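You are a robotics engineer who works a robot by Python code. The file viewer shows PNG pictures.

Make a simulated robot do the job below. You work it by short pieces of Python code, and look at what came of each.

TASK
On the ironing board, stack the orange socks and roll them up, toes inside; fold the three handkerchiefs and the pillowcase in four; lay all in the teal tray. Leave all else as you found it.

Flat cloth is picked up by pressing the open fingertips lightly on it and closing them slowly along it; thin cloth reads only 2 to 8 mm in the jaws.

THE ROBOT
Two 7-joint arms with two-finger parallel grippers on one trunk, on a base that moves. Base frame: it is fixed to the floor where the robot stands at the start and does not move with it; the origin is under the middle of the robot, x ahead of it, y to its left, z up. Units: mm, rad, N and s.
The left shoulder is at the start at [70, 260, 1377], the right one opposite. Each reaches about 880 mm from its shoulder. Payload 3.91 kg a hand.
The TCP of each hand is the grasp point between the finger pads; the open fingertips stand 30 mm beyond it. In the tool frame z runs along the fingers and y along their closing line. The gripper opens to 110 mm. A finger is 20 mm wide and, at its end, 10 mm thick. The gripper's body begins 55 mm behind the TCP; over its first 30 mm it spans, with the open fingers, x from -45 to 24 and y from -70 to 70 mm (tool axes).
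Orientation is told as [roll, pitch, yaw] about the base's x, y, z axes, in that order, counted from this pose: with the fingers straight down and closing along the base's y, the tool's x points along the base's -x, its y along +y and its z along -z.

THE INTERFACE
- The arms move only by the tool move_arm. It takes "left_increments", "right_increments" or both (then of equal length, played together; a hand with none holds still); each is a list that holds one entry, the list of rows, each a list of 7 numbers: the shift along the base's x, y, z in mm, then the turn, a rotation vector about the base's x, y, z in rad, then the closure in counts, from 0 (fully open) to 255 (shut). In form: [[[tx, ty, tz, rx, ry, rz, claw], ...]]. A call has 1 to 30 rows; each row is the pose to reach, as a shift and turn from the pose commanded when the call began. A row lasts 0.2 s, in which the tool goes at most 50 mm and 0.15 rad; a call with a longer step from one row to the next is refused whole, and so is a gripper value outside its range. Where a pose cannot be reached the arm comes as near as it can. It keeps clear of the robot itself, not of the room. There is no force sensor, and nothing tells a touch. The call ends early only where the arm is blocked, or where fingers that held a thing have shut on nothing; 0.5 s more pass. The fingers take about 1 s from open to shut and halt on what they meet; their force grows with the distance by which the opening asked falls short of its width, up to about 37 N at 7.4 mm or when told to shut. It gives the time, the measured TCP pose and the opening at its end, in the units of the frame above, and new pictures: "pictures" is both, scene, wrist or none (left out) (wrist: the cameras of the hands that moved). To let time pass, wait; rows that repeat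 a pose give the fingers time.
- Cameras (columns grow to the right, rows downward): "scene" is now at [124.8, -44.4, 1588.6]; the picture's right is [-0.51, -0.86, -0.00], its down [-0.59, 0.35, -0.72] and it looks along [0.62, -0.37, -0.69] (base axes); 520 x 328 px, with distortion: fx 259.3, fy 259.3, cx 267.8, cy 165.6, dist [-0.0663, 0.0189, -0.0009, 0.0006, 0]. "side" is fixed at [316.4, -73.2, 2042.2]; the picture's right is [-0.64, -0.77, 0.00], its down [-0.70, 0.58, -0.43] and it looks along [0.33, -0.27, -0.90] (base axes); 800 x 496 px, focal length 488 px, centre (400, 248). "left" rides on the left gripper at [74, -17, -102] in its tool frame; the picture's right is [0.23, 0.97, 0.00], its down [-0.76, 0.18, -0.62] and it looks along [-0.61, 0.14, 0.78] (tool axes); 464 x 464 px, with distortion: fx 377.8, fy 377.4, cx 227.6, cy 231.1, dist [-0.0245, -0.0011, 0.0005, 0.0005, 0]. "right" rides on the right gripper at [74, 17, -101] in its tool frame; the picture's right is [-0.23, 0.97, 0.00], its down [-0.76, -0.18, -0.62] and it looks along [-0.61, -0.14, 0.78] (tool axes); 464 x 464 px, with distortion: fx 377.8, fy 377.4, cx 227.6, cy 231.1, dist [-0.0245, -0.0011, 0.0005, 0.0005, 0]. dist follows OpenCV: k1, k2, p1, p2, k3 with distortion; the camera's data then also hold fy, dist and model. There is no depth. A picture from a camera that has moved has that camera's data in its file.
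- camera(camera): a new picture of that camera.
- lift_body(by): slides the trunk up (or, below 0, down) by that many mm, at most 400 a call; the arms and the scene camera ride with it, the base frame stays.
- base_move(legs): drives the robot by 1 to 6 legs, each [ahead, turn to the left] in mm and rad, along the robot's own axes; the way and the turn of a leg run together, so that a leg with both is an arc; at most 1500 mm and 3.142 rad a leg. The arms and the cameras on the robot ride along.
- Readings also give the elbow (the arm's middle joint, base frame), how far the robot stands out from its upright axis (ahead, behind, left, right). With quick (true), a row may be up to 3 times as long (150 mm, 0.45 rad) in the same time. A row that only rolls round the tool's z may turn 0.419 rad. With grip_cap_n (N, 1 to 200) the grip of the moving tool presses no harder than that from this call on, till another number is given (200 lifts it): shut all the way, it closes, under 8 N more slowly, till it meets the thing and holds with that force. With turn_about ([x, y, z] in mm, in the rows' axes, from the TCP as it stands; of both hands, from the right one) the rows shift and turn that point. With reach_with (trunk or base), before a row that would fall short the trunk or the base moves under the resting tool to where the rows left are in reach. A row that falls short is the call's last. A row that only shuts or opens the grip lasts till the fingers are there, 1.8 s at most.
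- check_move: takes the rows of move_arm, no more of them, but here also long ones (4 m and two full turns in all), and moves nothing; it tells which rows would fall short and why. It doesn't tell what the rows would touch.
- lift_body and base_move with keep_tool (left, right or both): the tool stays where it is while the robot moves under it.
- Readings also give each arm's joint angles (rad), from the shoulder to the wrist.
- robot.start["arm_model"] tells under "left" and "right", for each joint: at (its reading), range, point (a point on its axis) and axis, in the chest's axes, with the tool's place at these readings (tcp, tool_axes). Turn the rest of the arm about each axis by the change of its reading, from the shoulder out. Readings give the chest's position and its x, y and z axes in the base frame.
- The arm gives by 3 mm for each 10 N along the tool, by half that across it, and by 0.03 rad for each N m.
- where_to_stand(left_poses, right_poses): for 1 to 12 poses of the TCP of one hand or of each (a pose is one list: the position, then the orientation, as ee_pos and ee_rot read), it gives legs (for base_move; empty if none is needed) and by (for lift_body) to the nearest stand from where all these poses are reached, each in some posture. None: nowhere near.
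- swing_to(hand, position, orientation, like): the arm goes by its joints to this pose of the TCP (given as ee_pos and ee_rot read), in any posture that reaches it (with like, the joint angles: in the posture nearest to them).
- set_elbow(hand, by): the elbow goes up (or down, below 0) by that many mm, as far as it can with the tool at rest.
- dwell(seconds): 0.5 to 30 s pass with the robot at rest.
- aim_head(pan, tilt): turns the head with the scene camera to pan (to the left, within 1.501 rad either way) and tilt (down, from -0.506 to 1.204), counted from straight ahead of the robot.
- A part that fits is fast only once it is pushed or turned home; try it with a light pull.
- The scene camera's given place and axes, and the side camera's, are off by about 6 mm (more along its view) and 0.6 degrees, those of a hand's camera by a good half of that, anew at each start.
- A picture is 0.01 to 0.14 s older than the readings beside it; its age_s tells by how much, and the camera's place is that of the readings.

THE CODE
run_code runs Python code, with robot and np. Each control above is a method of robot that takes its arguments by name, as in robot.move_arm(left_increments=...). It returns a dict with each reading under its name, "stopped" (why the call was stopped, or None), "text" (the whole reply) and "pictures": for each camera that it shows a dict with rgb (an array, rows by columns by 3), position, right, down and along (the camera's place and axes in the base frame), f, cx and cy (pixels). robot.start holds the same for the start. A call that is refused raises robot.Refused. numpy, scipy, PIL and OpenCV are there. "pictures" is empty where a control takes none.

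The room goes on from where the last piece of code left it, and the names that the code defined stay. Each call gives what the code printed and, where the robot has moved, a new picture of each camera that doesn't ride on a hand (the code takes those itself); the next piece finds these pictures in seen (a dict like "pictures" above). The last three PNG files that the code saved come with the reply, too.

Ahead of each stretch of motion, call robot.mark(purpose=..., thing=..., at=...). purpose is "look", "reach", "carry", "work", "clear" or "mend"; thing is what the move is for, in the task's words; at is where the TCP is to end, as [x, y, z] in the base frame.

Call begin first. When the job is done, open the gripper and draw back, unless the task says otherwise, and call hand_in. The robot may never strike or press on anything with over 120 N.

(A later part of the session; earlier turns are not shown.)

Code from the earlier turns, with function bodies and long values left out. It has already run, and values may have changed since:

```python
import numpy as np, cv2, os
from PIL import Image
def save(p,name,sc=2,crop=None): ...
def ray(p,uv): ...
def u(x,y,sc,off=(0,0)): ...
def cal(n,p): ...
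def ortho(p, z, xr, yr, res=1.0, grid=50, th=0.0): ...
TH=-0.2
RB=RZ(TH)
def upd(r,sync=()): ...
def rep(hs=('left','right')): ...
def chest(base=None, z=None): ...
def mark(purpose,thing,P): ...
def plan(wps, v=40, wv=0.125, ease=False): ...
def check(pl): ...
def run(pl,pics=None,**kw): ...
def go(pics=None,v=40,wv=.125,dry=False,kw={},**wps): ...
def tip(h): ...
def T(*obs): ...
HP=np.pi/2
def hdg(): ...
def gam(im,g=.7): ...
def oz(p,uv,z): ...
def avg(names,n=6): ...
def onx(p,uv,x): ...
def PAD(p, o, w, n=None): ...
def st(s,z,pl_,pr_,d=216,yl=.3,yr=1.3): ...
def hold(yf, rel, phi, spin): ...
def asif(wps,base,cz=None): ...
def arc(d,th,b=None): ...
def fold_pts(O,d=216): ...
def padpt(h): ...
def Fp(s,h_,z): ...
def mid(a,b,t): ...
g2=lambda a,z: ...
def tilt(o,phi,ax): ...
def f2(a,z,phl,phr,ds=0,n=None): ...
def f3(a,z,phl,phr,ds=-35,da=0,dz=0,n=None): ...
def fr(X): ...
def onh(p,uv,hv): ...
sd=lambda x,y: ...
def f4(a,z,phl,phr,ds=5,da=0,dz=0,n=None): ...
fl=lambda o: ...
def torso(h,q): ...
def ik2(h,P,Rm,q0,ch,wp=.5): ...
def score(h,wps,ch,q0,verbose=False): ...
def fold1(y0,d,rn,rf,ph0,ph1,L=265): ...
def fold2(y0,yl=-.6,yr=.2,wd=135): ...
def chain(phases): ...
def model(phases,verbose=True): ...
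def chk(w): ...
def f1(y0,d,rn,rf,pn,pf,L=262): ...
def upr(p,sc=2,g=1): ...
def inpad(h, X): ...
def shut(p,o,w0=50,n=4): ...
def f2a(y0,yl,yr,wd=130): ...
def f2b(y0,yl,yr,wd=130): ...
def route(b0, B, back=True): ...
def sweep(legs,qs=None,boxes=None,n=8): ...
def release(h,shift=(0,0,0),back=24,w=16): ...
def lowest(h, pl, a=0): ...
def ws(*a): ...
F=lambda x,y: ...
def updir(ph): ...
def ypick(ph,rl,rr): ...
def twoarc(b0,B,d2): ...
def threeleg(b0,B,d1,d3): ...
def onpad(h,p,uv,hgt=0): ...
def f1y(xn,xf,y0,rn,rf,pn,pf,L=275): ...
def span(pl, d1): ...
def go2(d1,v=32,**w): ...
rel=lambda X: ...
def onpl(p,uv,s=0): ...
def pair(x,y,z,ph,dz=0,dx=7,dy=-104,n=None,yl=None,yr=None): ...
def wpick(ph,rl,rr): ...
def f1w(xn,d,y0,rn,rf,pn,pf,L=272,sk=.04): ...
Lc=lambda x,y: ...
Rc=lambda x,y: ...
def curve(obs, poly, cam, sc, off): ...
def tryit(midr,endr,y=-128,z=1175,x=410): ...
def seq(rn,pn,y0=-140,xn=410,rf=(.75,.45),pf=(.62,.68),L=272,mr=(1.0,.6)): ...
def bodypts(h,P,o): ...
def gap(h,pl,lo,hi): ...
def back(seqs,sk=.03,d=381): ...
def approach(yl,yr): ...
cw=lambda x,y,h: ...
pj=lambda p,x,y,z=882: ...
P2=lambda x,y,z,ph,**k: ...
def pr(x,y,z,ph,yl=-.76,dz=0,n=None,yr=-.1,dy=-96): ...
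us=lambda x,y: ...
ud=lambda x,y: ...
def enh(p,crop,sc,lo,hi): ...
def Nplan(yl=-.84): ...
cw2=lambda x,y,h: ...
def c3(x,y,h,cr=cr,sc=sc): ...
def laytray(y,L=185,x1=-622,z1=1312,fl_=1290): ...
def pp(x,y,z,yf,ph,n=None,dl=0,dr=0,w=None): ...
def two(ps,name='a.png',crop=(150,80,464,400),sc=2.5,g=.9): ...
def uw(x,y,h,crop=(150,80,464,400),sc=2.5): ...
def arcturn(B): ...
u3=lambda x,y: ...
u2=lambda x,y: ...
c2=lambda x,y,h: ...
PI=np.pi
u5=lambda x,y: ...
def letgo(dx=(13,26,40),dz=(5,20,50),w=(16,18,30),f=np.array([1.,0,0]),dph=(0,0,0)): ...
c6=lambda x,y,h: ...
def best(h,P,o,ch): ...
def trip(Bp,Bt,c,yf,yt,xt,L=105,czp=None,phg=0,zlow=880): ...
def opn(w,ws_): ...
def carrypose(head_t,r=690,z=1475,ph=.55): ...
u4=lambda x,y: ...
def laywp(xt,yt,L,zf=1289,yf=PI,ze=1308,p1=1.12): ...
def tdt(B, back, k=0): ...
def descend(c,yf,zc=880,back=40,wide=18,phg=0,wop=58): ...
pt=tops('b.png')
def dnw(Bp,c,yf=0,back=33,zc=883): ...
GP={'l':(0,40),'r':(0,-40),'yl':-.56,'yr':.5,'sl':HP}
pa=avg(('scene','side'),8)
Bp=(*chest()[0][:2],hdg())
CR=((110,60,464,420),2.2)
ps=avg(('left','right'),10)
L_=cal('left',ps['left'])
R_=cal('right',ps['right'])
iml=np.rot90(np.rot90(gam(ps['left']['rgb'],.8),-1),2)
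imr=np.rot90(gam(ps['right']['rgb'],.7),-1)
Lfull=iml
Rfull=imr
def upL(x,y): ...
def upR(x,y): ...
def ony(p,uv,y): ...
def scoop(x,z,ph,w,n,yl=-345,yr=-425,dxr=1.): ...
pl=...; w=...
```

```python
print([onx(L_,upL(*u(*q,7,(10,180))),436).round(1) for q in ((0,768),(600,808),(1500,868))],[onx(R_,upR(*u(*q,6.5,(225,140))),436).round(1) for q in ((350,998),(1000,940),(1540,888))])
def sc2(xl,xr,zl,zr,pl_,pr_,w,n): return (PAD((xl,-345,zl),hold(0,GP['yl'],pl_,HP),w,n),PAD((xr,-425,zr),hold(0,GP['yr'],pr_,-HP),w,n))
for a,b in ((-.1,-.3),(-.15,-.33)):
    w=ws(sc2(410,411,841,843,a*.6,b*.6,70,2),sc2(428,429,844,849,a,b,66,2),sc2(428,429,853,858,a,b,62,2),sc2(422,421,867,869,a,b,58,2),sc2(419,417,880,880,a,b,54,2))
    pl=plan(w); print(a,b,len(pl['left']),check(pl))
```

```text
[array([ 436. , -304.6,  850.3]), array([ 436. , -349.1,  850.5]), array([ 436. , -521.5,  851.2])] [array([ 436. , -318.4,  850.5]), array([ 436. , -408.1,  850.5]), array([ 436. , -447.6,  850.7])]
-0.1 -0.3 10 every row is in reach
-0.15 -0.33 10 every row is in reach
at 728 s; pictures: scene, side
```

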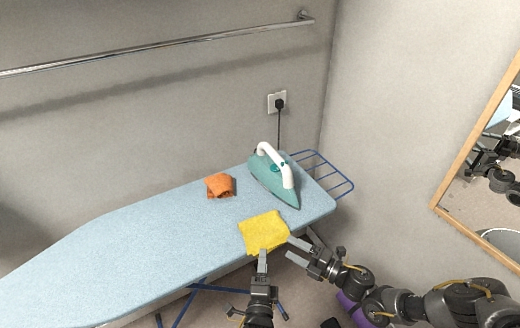

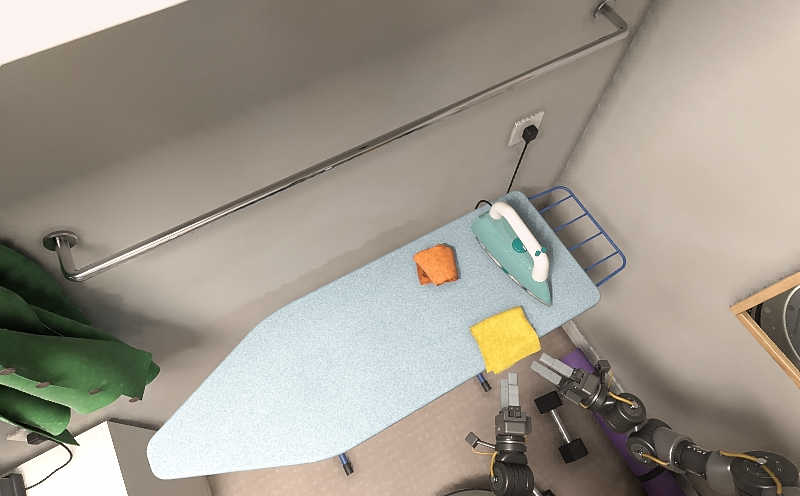

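```python
a,b=-.12,-.3
w=ws(sc2(410,411,841,843,a*.6,b*.6,72,2),sc2(428,428.5,844,849,a,b,72,2),sc2(428,428.5,853,858,a,b,72,2),sc2(423,421.5,867,869,a,b,72,2),sc2(420,418,880,880,a,b,72,2))
mark('reach','yellow handkerchief',(404,-385,882))
r=go(**w)
ps=avg(('left','right'),4); CR=((110,130,464,464),2.2); two(ps,'a.png',crop=CR[0],sc=2.2)
```

```text
left pos [ 391.3 -329.2  912.6] err [ 0.9 -0.2 -0.1] rot err [ 0.002  0.002 -0.   ] w 71.8 q [ 0.23  0.01 -1.25  1.17  1.19  0.02 -1.25] elbow [183.  22. 990.]
right pos [ 383.4 -440.5  905.5] err [ 1.1 -1.1 -1.1] rot err [-0.001 -0.     0.   ] w 72.2 q [ 0.58  0.11 -1.65  0.38  1.18  0.84 -0.13] elbow [  29. -473. 1039.]
t 730.6 stopped None chest z 1356.9
at 731 s; pictures: scene, side, a.png
```

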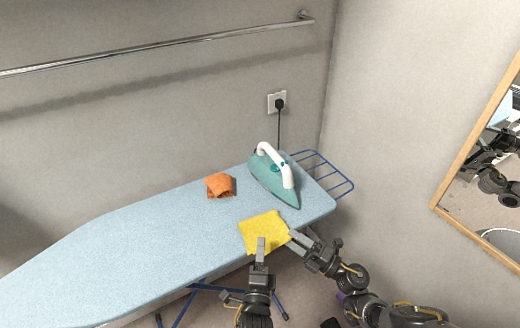

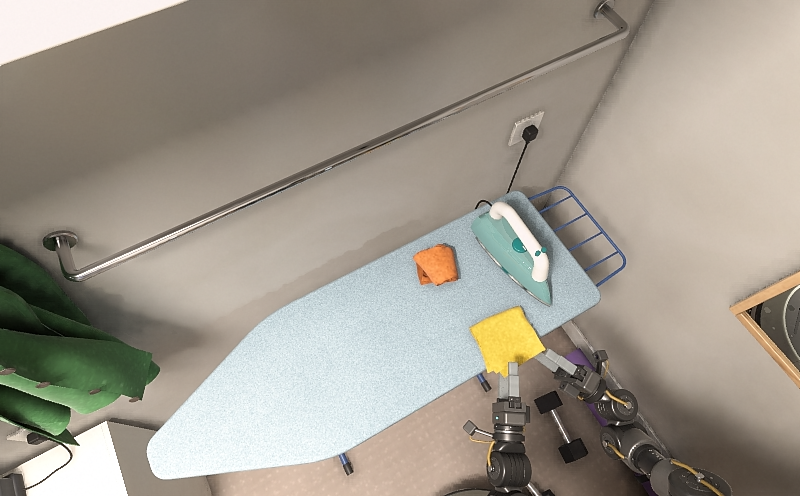

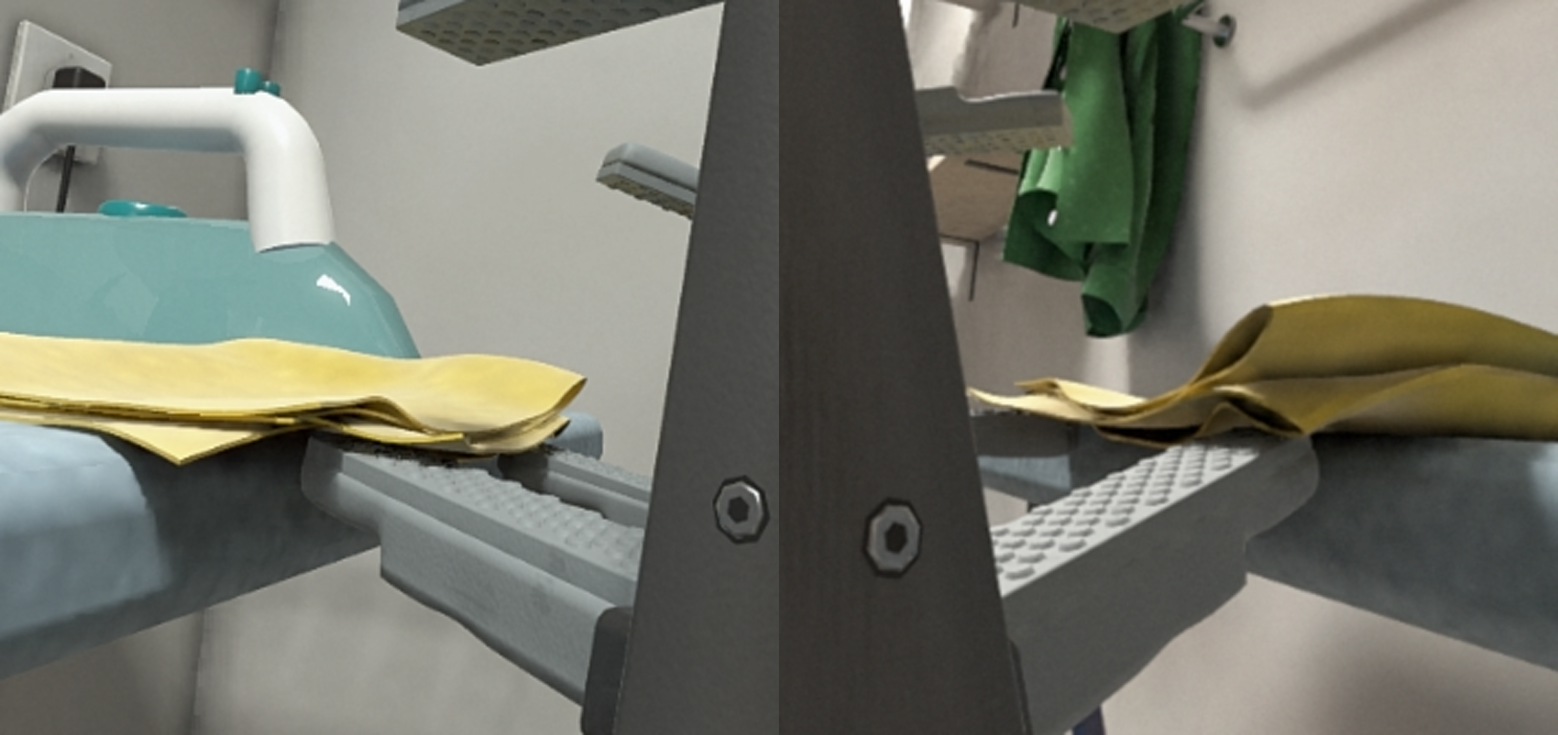

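```python
ps=avg(('left','right'),10); L_=cal('left',ps['left']); R_=cal('right',ps['right'])
Lfull=np.rot90(np.rot90(gam(ps['left']['rgb'],.7),-1),2); Rfull=np.rot90(gam(ps['right']['rgb'],.55),-1)
save(Lfull,'a.png',7,crop=(55,270,280,380)); save(Rfull,'b.png',7,crop=(190,255,415,365))
for q in ((180,462),(260,440),(310,428)):
    print(q,[ony(L_,uw(*q,'left',*CR),y).round(1) for y in (-301,-320,-335)])
```

```text
(180, 462) [array([ 422. , -301. ,  878.6]), array([ 437.4, -320. ,  876. ]), array([ 449.5, -335. ,  873.9])]
(260, 440) [array([ 410.7, -301. ,  882.3]), array([ 423.6, -320. ,  880.4]), array([ 433.9, -335. ,  879. ])]
(310, 428) [array([ 404. , -301. ,  884.2]), array([ 415.5, -320. ,  882.8]), array([ 424.5, -335. ,  881.7])]
at 731 s; pictures: a.png, b.png
```

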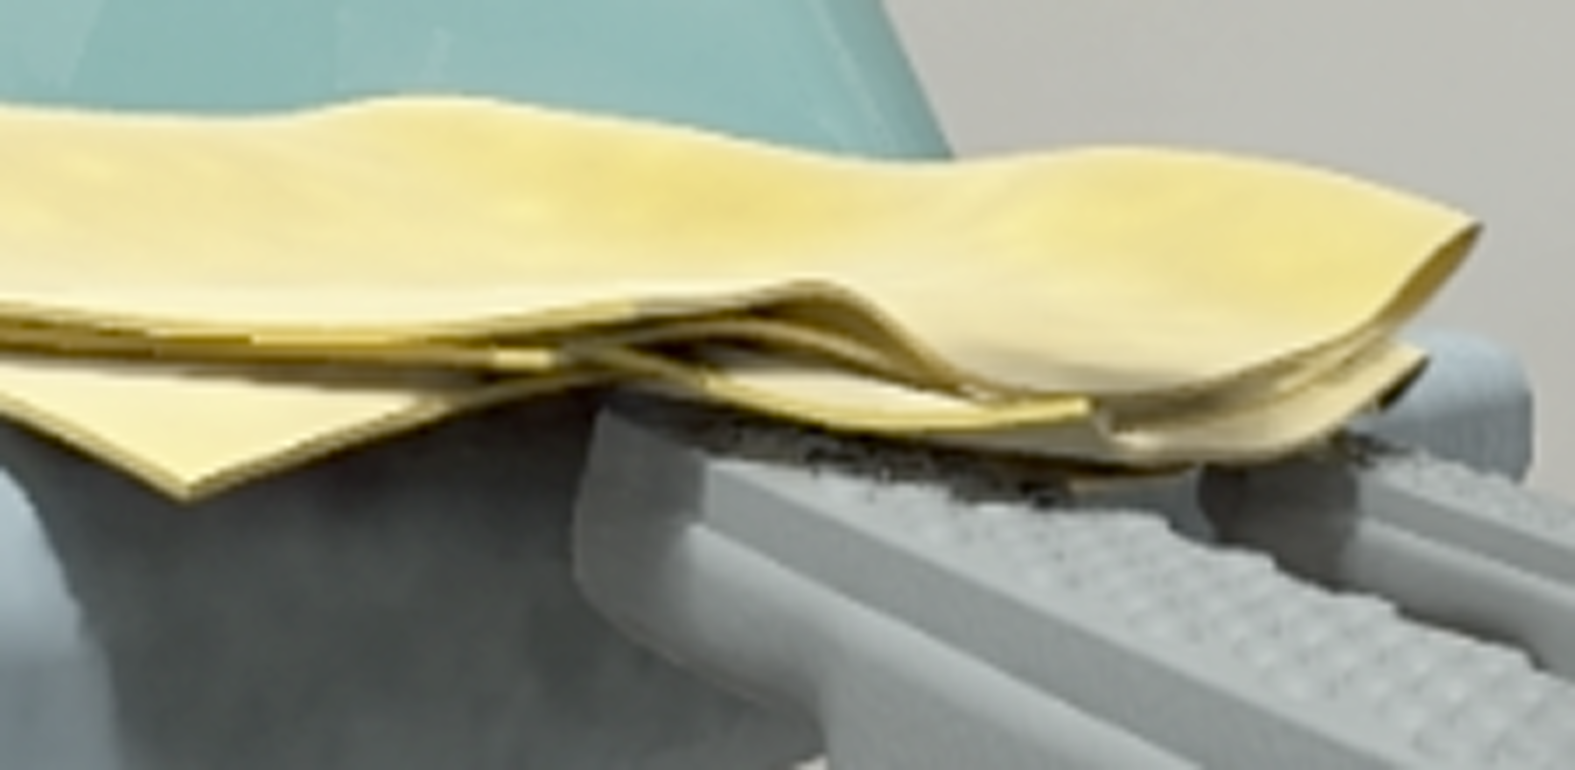

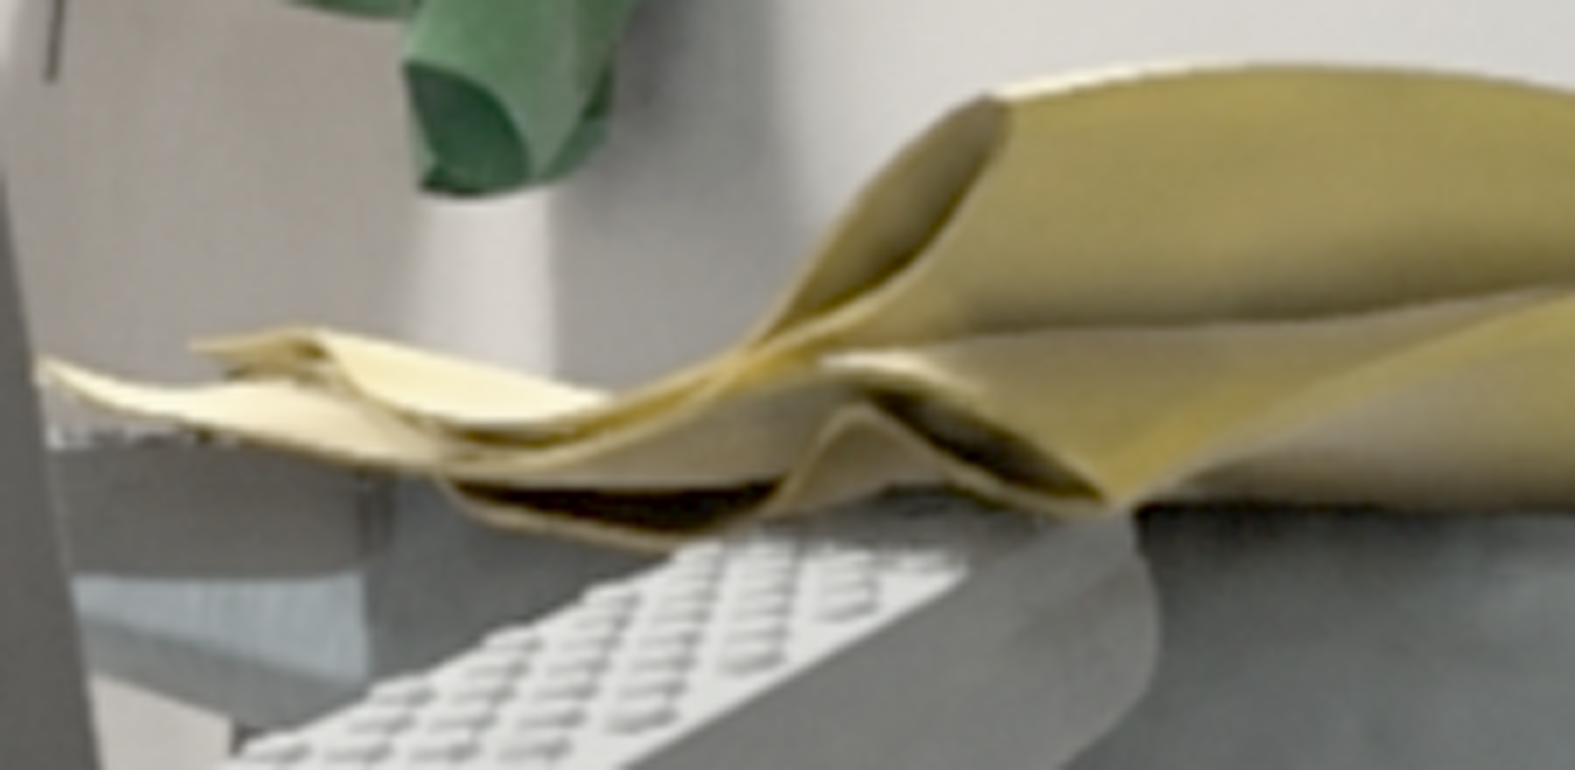

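```python
oL=hold(0,GP['yl'],-.1,HP); oR=hold(0,GP['yr'],-.1,-HP)
w=ws(sc2(425,425,878,879,-.11,-.22,60,2),sc2(429.5,430.5,879,880,-.1,-.1,44,2))
w['left']+=shut((429.5,-345,881),oL,n=3); w['right']+=shut((430.5,-425,881),oR,n=3)
r=go(**w)
ps=avg(('left','right'),4); CR=((110,110,464,380),2.2); two(ps,'a.png',crop=CR[0],sc=2.2,g=.7)
```

```text
left pos [ 403.2 -329.2  880.8] err [-0.9 -0.1  1.3] rot err [-0.004 -0.005 -0.002] w 3.0 q [ 0.23 -0.04 -1.2   0.98  1.15  0.1  -1.12] elbow [176.   5. 993.]
right pos [ 404.7 -439.   878.3] err [ 0.5  0.4 -1.1] rot err [ 0.003  0.    -0.002] w 3.0 q [ 0.65  0.12 -1.93  0.38  1.1   0.59  0.  ] elbow [  41. -484. 1050.]
t 733.6 stopped None chest z 1357.2
at 734 s; pictures: scene, side, a.png
```

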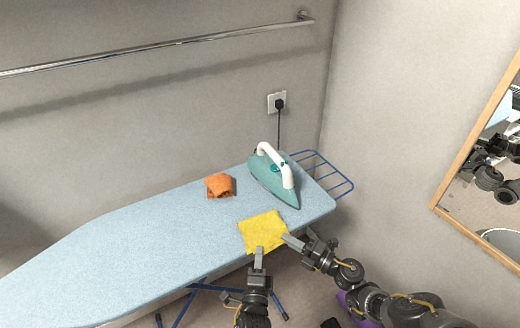

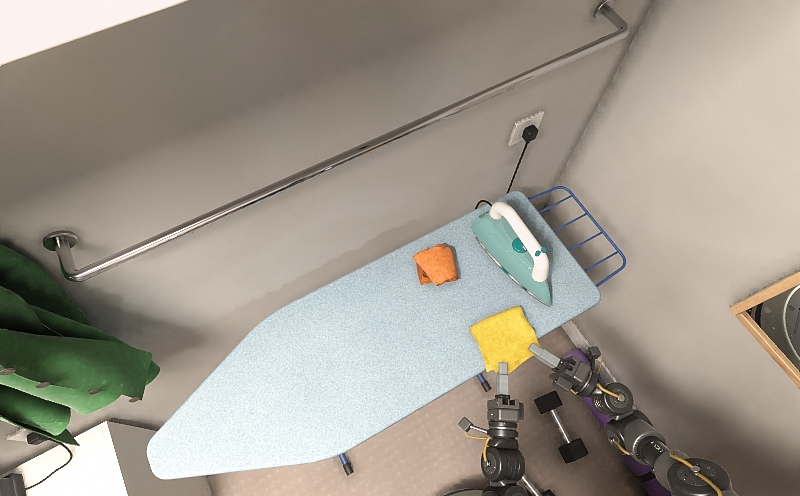

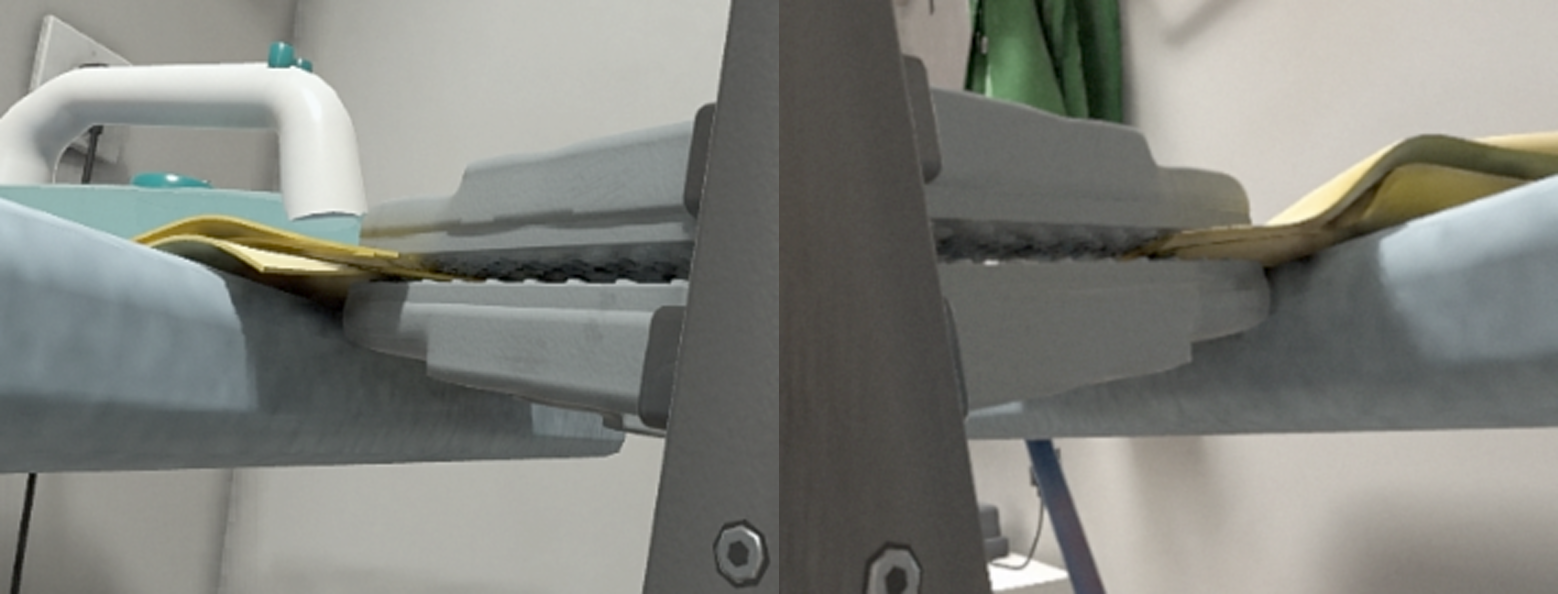

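```python
c=np.array([430,-385.]); Bp=(*chest()[0][:2],hdg()); Bx=np.array(Bp[:2]); hf=np.array([np.cos(Bp[2]),np.sin(Bp[2])])
Ht=-2.9; Bt=(*Bx,Ht)
for cz_,zt in ((1357,1455),(1427,1395)):
    up=ws(pp(429,-385,900,0,-.08,2),pp(444,-382,965,-.03,.05,2),pp(490,-368,1070,-.2,.15),pp(535,-385,1230,-.45,.35),pp(*(Bx+660*hf),zt,Bp[2]+(PI-Ht%(2*PI)),.55))
    lay=laywp(-690,-287,98)
    ph=[(Bp,1357,up),(Bt,cz_,lay)]
    print(cz_,chk(chain(ph))); model(ph)
```

```text
1357 every row is in reach
left
  base [ -75.73 -101.06   -0.52]
     [ 429. -345.  900.] [ 0.17 -0.01 -1.08  1.17  1.04  0.11 -1.27] m 0.25 elb [166.  23. 987.] board -7 iron 125
     [ 445. -342.  965.] [ 0.17  0.09 -1.02  1.58  0.94 -0.21 -1.45] m 0.49 elb [187.  57. 986.] board 44 iron 122
     [ 498. -329. 1070.] [ 0.34  0.32 -0.94  1.95  0.66 -0.67 -1.32] m 0.56 elb [ 284.  104. 1017.] board 129 iron 130
     [ 552. -349. 1230.] [ 0.83  0.42 -0.49  1.99 -0.91 -0.88 -0.03] m 0.48 elb [ 425.   74. 1139.] board 199 iron 203
     [ 524. -401. 1455.] [ 1.8   0.47 -1.06  1.54 -1.11 -0.08  0.56] m 0.33 elb [ 481.   51. 1450.] board 482 rail 194
  base [ -75.73 -101.06   -2.9 ]
     [-676. -327. 1432.] [ 1.87  0.64 -1.24  1.74 -0.98 -0.01  0.7 ] m 0.49 elb [-328. -640. 1461.] board 640 side 209
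     [-677. -327. 1383.] [ 1.86  0.65 -1.36  1.77 -0.91  0.01  0.74] m 0.56 elb [-327. -643. 1454.] board 640 side 206
     [-645. -327. 1347.] [ 1.92  0.67 -1.47  1.82 -0.93  0.12  0.88] m 0.53 elb [-318. -646. 1468.] board 640 side 203
     [-614. -327. 1324.] [ 1.99  0.66 -1.57  1.82 -0.96  0.28  1.  ] m 0.51 elb [-314. -642. 1486.] board 640 side 208
     [-588. -327. 1308.] [ 2.01  0.68 -1.62  1.88 -0.95  0.32  1.07] m 0.52 elb [-306. -647. 1489.] board 640 side 203
right
  base [ -75.73 -101.06   -0.52]
     [ 429. -425.  900.] [ 0.77  0.27 -2.04  0.78  1.02  0.39 -0.16] m 0.3 elb [  35. -551. 1081.] board -7 iron 59
     [ 443. -422.  965.] [ 0.98  0.46 -2.    1.33  0.71  0.13 -0.34] m 0.56 elb [  31. -626. 1149.] board 44 iron 50
     [ 482. -407. 1070.] [ 1.07  0.51 -1.74  1.69  0.39 -0.32 -0.39] m 0.83 elb [  38. -648. 1188.] board 137 iron 49
     [ 518. -421. 1230.] [ 1.4   0.45 -1.44  1.86 -0.4  -0.81  0.3 ] m 0.53 elb [  91. -653. 1300.] board 309 iron 169
     [ 469. -458. 1455.] [ 2.2   0.34 -1.58  1.76 -1.19 -0.37  1.42] m 0.27 elb [  65. -591. 1574.] board 540 side 258
  base [ -75.73 -101.06   -2.9 ]
     [-676. -247. 1432.] [ 2.33  0.23 -1.75  1.85 -1.1  -0.33  1.65] m 0.37 elb [-487.  125. 1612.] board 736 side 653
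     [-677. -247. 1383.] [ 2.28  0.24 -1.8   1.88 -1.05 -0.34  1.69] m 0.42 elb [-502.  122. 1595.] board 736 side 653
     [-645. -247. 1347.] [ 2.26  0.24 -1.79  1.93 -1.04 -0.22  1.8 ] m 0.43 elb [-505.  121. 1591.] board 736 side 653
     [-614. -247. 1324.] [ 2.24  0.25 -1.77  1.93 -1.01 -0.06  1.88] m 0.45 elb [-510.  125. 1584.] board 736 side 653
     [-588. -247. 1308.] [ 2.23  0.25 -1.76  1.98 -1.   -0.03  1.96] m 0.46 elb [-512.  123. 1582.] board 736 side 653
1427 every row is in reach
left
  base [ -75.73 -101.06   -0.52]
     [ 429. -345.  900.] [ 0.17 -0.01 -1.08  1.17  1.04  0.11 -1.27] m 0.25 elb [166.  23. 987.] board -7 iron 125
     [ 445. -342.  965.] [ 0.17  0.09 -1.02  1.58  0.94 -0.21 -1.45] m 0.49 elb [187.  57. 986.] board 44 iron 122
     [ 498. -329. 1070.] [ 0.34  0.32 -0.94  1.95  0.66 -0.67 -1.32] m 0.56 elb [ 284.  104. 1017.] board 129 iron 130
     [ 552. -349. 1230.] [ 0.83  0.42 -0.49  1.99 -0.91 -0.88 -0.03] m 0.48 elb [ 425.   74. 1139.] board 199 iron 203
     [ 524. -401. 1395.] [ 1.59  0.47 -0.9   1.63 -1.16 -0.22  0.49] m 0.3 elb [ 491.   45. 1382.] board 438 rail 179
  base [ -75.73 -101.06   -2.9 ]
     [-676. -327. 1432.] [ 1.65  0.66 -1.13  1.84 -0.99 -0.14  0.62] m 0.48 elb [-337. -649. 1465.] board 690 side 200
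     [-677. -327. 1383.] [ 1.65  0.67 -1.27  1.84 -0.91 -0.12  0.64] m 0.56 elb [-334. -652. 1461.] board 690 side 197
     [-645. -327. 1347.] [ 1.72  0.69 -1.4   1.88 -0.92 -0.02  0.8 ] m 0.54 elb [-327. -656. 1479.] board 690 side 194
     [-614. -327. 1324.] [ 1.81  0.68 -1.52  1.88 -0.95  0.13  0.94] m 0.52 elb [-325. -652. 1502.] board 690 side 197
     [-588. -327. 1308.] [ 1.83  0.7  -1.58  1.94 -0.93  0.17  1.01] m 0.53 elb [-317. -657. 1507.] board 690 side 193
right
  base [ -75.73 -101.06   -0.52]
     [ 429. -425.  900.] [ 0.77  0.27 -2.04  0.78  1.02  0.39 -0.16] m 0.3 elb [  35. -551. 1081.] board -7 iron 59
     [ 443. -422.  965.] [ 0.98  0.46 -2.    1.33  0.71  0.13 -0.34] m 0.56 elb [  31. -626. 1149.] board 44 iron 50
     [ 482. -407. 1070.] [ 1.07  0.51 -1.74  1.69  0.39 -0.32 -0.39] m 0.83 elb [  38. -648. 1188.] board 137 iron 49
     [ 518. -421. 1230.] [ 1.4   0.45 -1.44  1.86 -0.4  -0.81  0.3 ] m 0.53 elb [  91. -653. 1300.] board 309 iron 169
     [ 469. -458. 1395.] [ 2.16  0.34 -1.7   1.87 -1.1  -0.48  1.49] m 0.37 elb [  73. -599. 1559.] board 480 side 251
  base [ -75.73 -101.06   -2.9 ]
     [-676. -247. 1432.] [ 2.23  0.22 -1.81  1.95 -1.08 -0.5   1.73] m 0.39 elb [-511.  113. 1652.] board 780 side 653
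     [-677. -247. 1383.] [ 2.15  0.22 -1.84  1.96 -1.04 -0.52  1.73] m 0.43 elb [-528.  111. 1626.] board 780 side 653
     [-645. -247. 1347.] [ 2.13  0.22 -1.83  1.99 -1.03 -0.4   1.83] m 0.44 elb [-532.  109. 1619.] board 780 side 653
     [-614. -247. 1324.] [ 2.1   0.24 -1.8   2.   -1.   -0.24  1.89] m 0.46 elb [-538.  114. 1611.] board 780 side 653
     [-588. -247. 1308.] [ 2.09  0.23 -1.79  2.04 -1.   -0.21  1.97] m 0.47 elb [-540.  111. 1606.] board 780 side 653
at 734 s; pictures: scene, side
```

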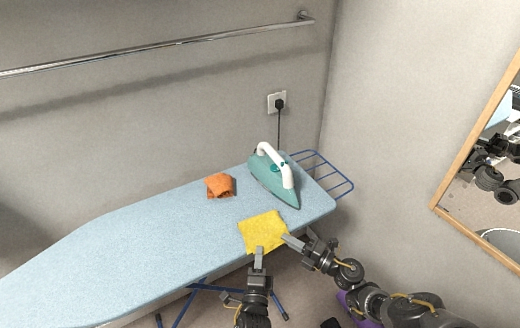

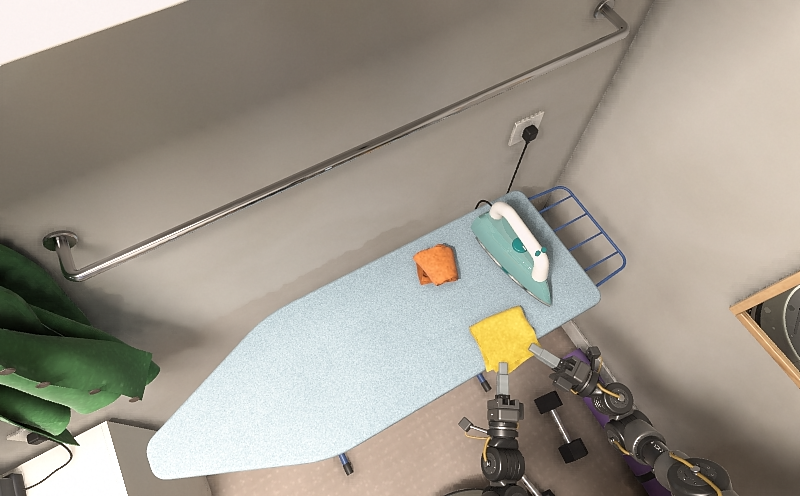

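```python
up=ws(pp(429,-385,900,0,-.08,2),pp(444,-382,965,-.03,.05,3),pp(490,-365,1070,-.2,.15),pp(545,-375,1230,-.45,.38),pp(*(Bx+660*hf),1460,Bp[2]+(PI-Ht%(2*PI)),.55))
mark('carry','yellow handkerchief',(*(Bx+635*hf),1473))
r=go(v=42,wv=.13,**up)
ps=avg(('left','right'),3); two(ps,'a.png',crop=(60,110,464,464),sc=1.9,g=.8)
legs=[[0,float(Ht-hdg())]]; sweep(legs,n=20)
```

```text
left pos [ 519.9 -375.  1473.4] err [ 0.2 -0.8  0.1] rot err [-0.002  0.001  0.004] w 3.0 q [ 1.74  0.42 -0.9   1.5  -1.23 -0.15  0.51] elbow [ 481.   33. 1435.]
right pos [ 442.6 -454.6 1472.6] err [-0.3 -1.2 -1.2] rot err [-0.001  0.005  0.001] w 3.0 q [ 2.18  0.34 -1.53  1.75 -1.23 -0.37  1.4 ] elbow [  67. -592. 1569.]
t 738.7 stopped None chest z 1356.7
end [ -75.73 -101.06   -2.9 ] {'shelf': (124, 'right'), 'tray': (103, 'right'), 'dehum': (406, 'right'), 'bwall': (164, 'left'), 'board': (465, 'left'), 'iron': (358, 'left'), 'rail': (218, 'left'), 'wall': (299, 'left'), 'coat': (337, 'left'), 'side': (113, 'left'), 'plug': (496, 'left')}
at 739 s; pictures: scene, side, a.png
```

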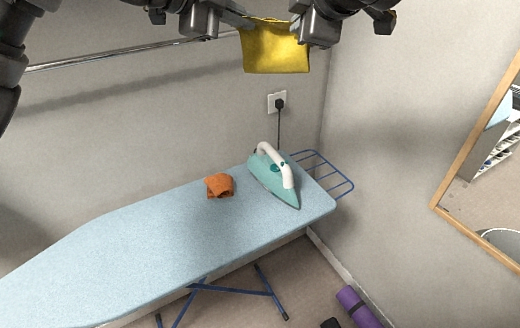

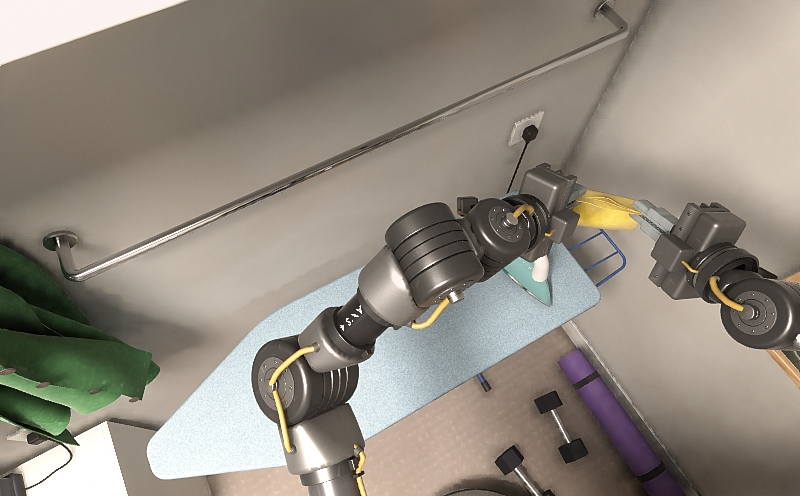

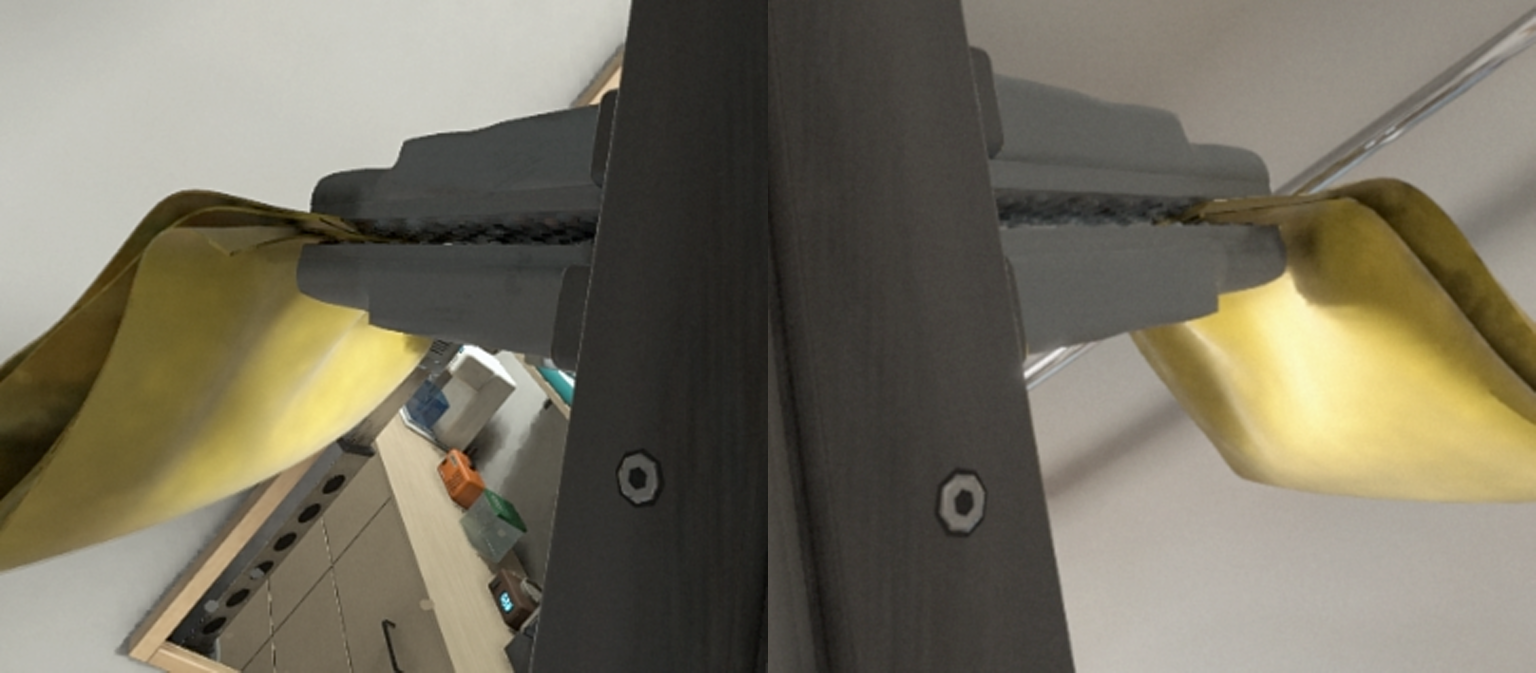

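```python
mark('carry','yellow handkerchief',(-690,-255,1473))
r=robot.base_move(legs=legs); upd(r,('left','right')); print(r['stopped'],chest()[0].round(1),round(hdg(),3)); rep()
ps=avg(('scene','left','right'),5); S=cal('scene',ps['scene']); L_=cal('left',ps['left']); R_=cal('right',ps['right'])
save(ps['scene'],'a.png',5,crop=(150,0,460,200)); CR=((0,0,464,464),1.7); two(ps,'b.png',crop=CR[0],sc=1.7)
Image.fromarray(np.vstack([ortho(S,1290,(-850,-500),(-420,140),.5,50,TH),ortho(S,1320,(-850,-500),(-420,140),.5,50,TH)])).save('c.png')
print(tip('left').round(1),tip('right').round(1))
```

```text
stopped in leg 1: the robot was blocked; the commanded pose is now the measured one [ -76.2  -98.3 1356.7] -2.671
left pos [-632.5 -444.2 1473.4] err [0. 0. 0.] rot err [0. 0. 0.] w 3.0 q [ 1.74  0.42 -0.9   1.5  -1.23 -0.14  0.5 ] elbow [-270. -637. 1434.]
right pos [-656.9 -336.2 1472.9] err [0. 0. 0.] rot err [0. 0. 0.] w 3.0 q [ 2.18  0.35 -1.53  1.75 -1.22 -0.37  1.4 ] elbow [-568.   53. 1568.]
t 750.6 stopped stopped in leg 1: the robot was blocked; the commanded pose is now the measured one chest z 1356.7
[-657.1 -433.5 1460.1] [-675.4 -355.4 1459.1]
at 752 s; pictures: scene, side, a.png, b.png, c.png
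```

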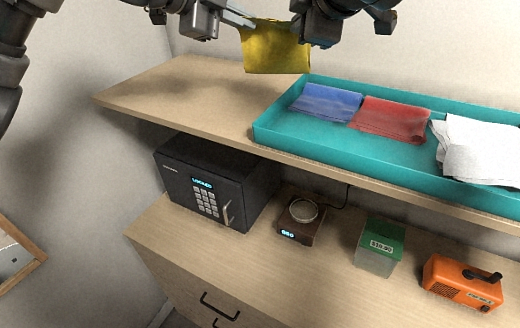

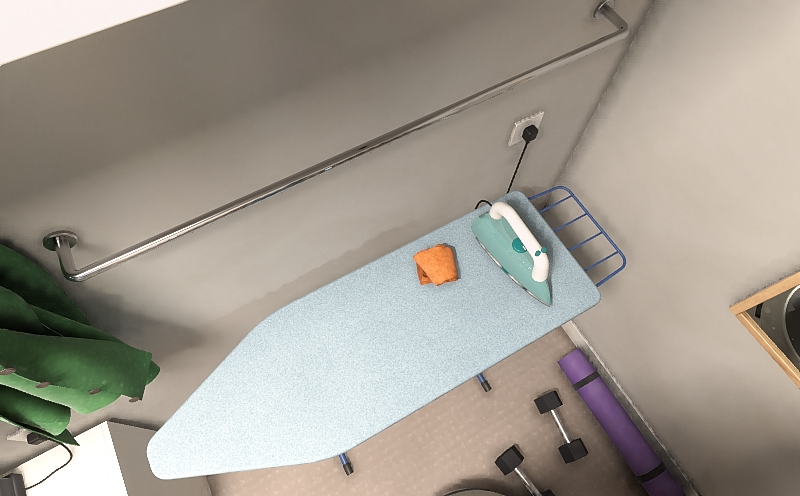

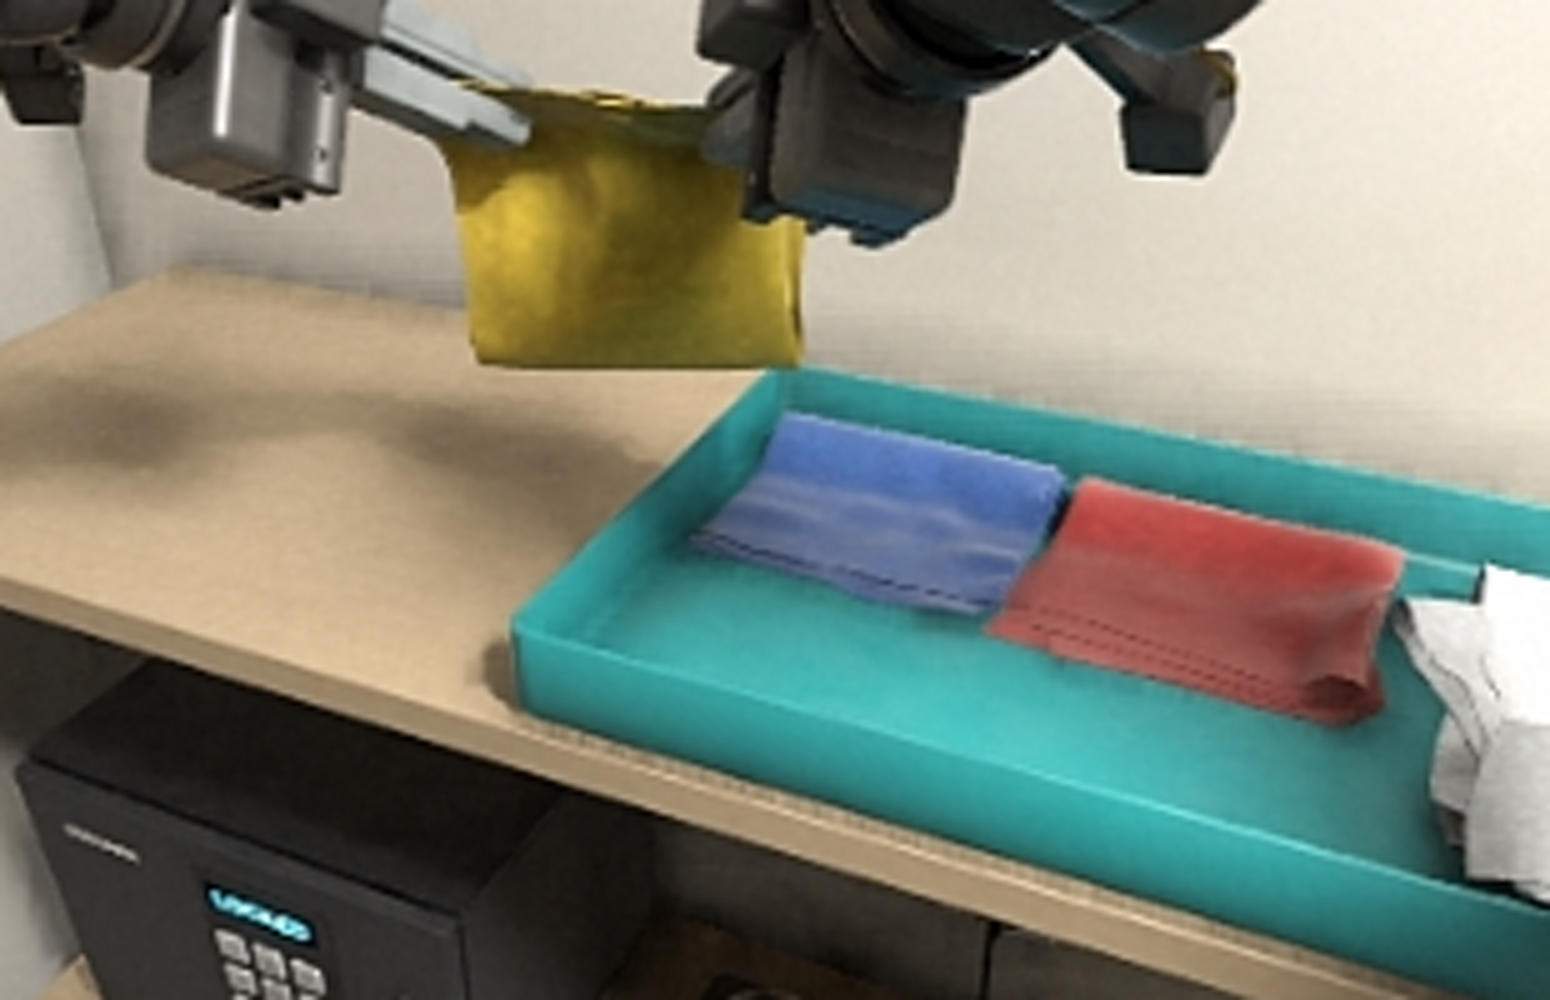

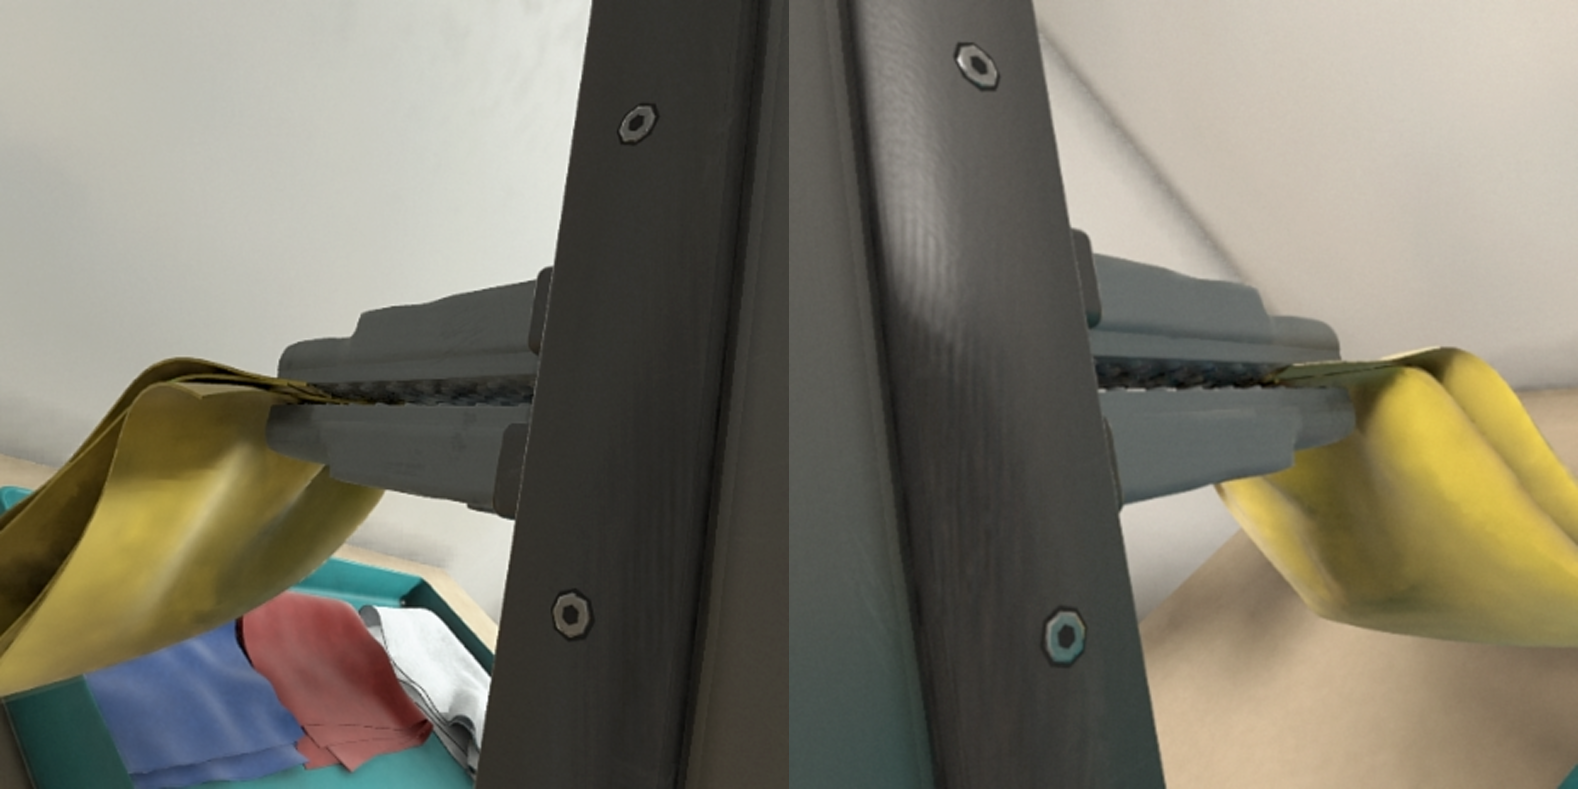

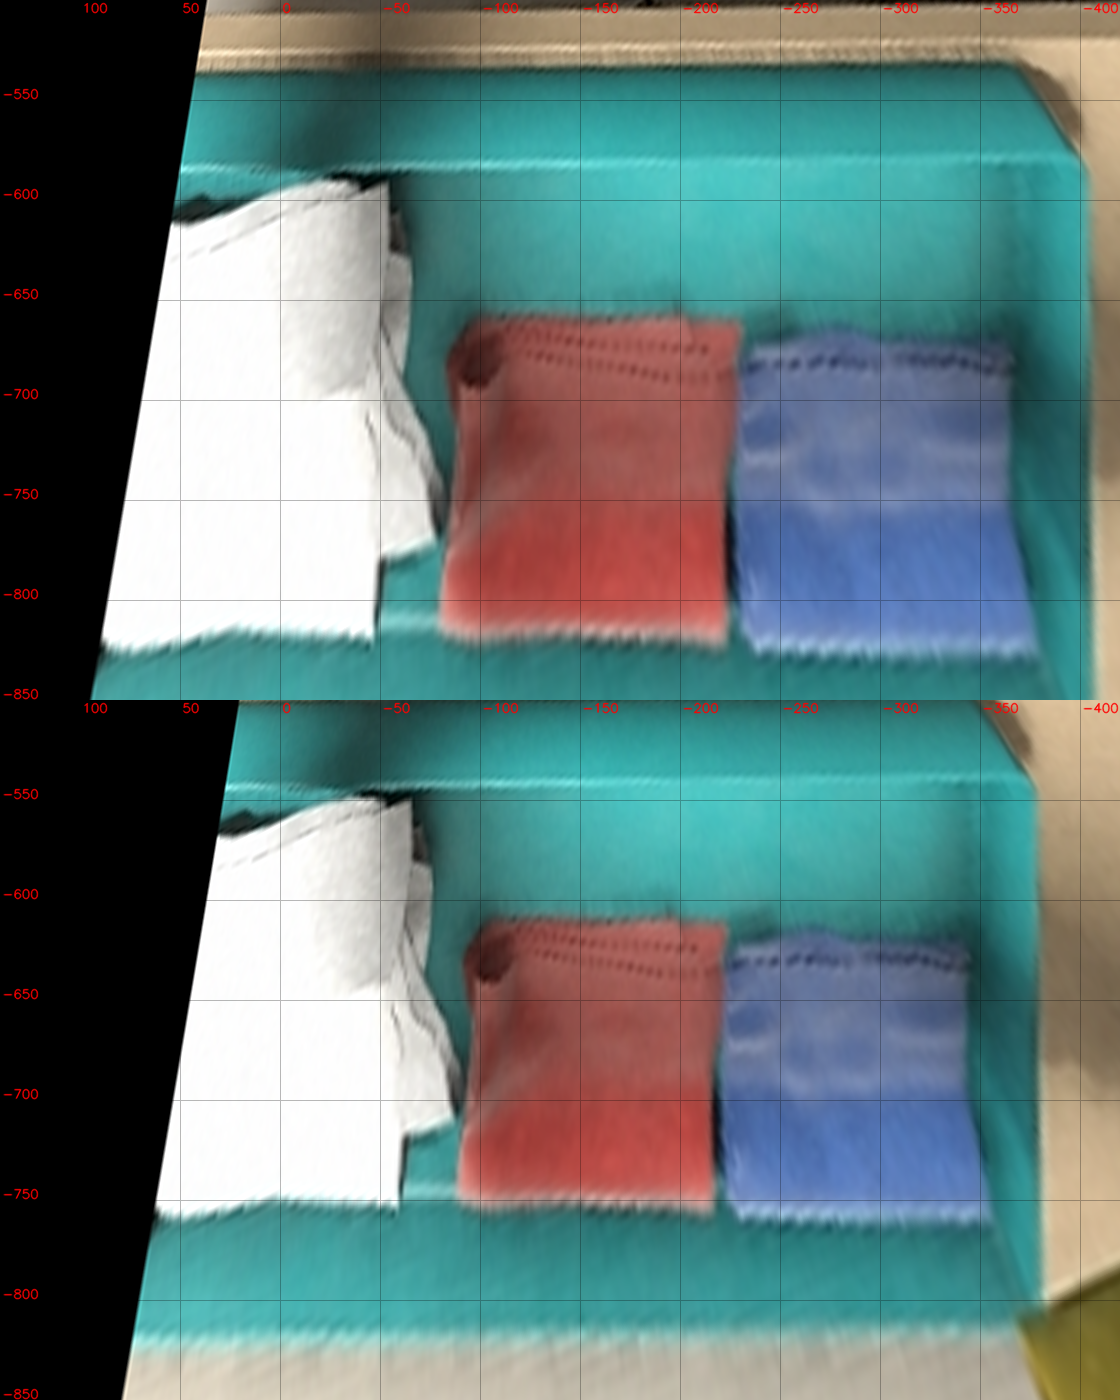

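```python
pn=avg(('side',),10)
box=(430,435,570,496)
ims=[p['side']['rgb'][box[1]:box[3],box[0]:box[2]] for p in (pt,pa,pn)]
save(np.vstack([gam(i,.7) for i in ims]),'a.png',8)
def shift(a,b,bx):
    A=cv2.cvtColor(a,cv2.COLOR_RGB2GRAY).astype(np.float32); B_=cv2.cvtColor(b,cv2.COLOR_RGB2GRAY).astype(np.float32)
    t=A[bx[1]:bx[3],bx[0]:bx[2]]; M=np.array([[1,0,bx[0]],[0,1,bx[1]]],np.float32)
    cc,M=cv2.findTransformECC(t,B_,M,cv2.MOTION_TRANSLATION,(3,200,1e-6),None,1)
    return (M[:,2]-bx[:2]).round(2),round(cc,3)
for nm,bx in (('near head',(492,441,528,478)),('bar',(515,474,536,492)),('far head',(538,484,556,496)),('other dumbbell',(531,386,566,418))):
    print(nm,shift(pt['side']['rgb'],pa['side']['rgb'],bx),shift(pt['side']['rgb'],pn['side']['rgb'],bx))
print(r['text'])
print(robot.start['text'])
```

```text
near head (array([ 0.16, -0.14]), 0.951) (array([ 0.21, -0.03]), 0.948)
bar (array([ 0.1 , -0.18]), 0.9) (array([-4.  , -5.38]), 0.918)
far head (array([ 0.01, -0.26]), 0.933) (array([ 0.33, -0.51]), 0.949)
other dumbbell (array([-0.01,  0.05]), 0.975) (array([ 0.01, -0.06]), 0.992)
time_s: 750.6
left_ee_pos: [-708.1, -309.7, 1473.4]
left_ee_rot: [1.092, -0.283, 1.105]
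left_gripper_width: 3.0
left_joint angles: [1.735, 0.417, -0.901, 1.496, -1.225, -0.143, 0.501]
left_elbow: [-391.0, -571.0, 1434.0]
right_ee_pos: [-710.6, -199.0, 1472.9]
right_ee_rot: [-1.075, -0.257, -1.105]
right_gripper_width: 3.0
right_joint angles: [2.182, 0.346, -1.527, 1.747, -1.223, -0.372, 1.395]
right_elbow: [-546.0, 165.0, 1568.0]
trunk travel left (down, up): [-867.0, 73.0]
robot x, y, heading: [-94.2, -81.2, -2.871]
stands out: [680.0, 280.0, 470.0, 420.0]
chest position: [-93.9, -80.8, 1356.7]
chest axes: [[-0.9631, -0.2692, -0.0003], [0.2692, -0.9631, 0.0008], [-0.0005, 0.0007, 1.0]]
head pan, tilt: [0.002, 0.719]
stopped in leg 1: the robot was blocked; the commanded pose is now the measured one
time_s: 0.0
left_ee_pos: [385.6, -32.5, 1525.4]
left_ee_rot: [0.0, 0.0, 0.0]
left_gripper_width: 109.9
left_joint angles: [2.892, -0.145, -2.178, 1.45, -0.719, 1.382, -2.885]
left_elbow: [179.0, 180.0, 1732.0]
right_ee_pos: [374.6, -440.1, 1477.6]
right_ee_rot: [0.002, -0.005, 0.0]
right_gripper_width: 109.9
right_joint angles: [-0.068, 2.56, 0.347, 1.782, -1.461, 0.997, 2.07]
right_elbow: [121.0, -459.0, 1696.0]
trunk travel left (down, up): [-887.0, 53.0]
robot x, y, heading: [-1.1, 1.1, -0.004]
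stands out: [430.0, 280.0, 320.0, 540.0]
chest position: [0.1, -0.3, 1377.0]
chest axes: [[1.0, 0.0, -0.0001], [0.0, 1.0, 0.0002], [0.0001, -0.0002, 1.0]]
head pan, tilt: [-0.532, 0.761]
at 752 s; pictures: a.png
```

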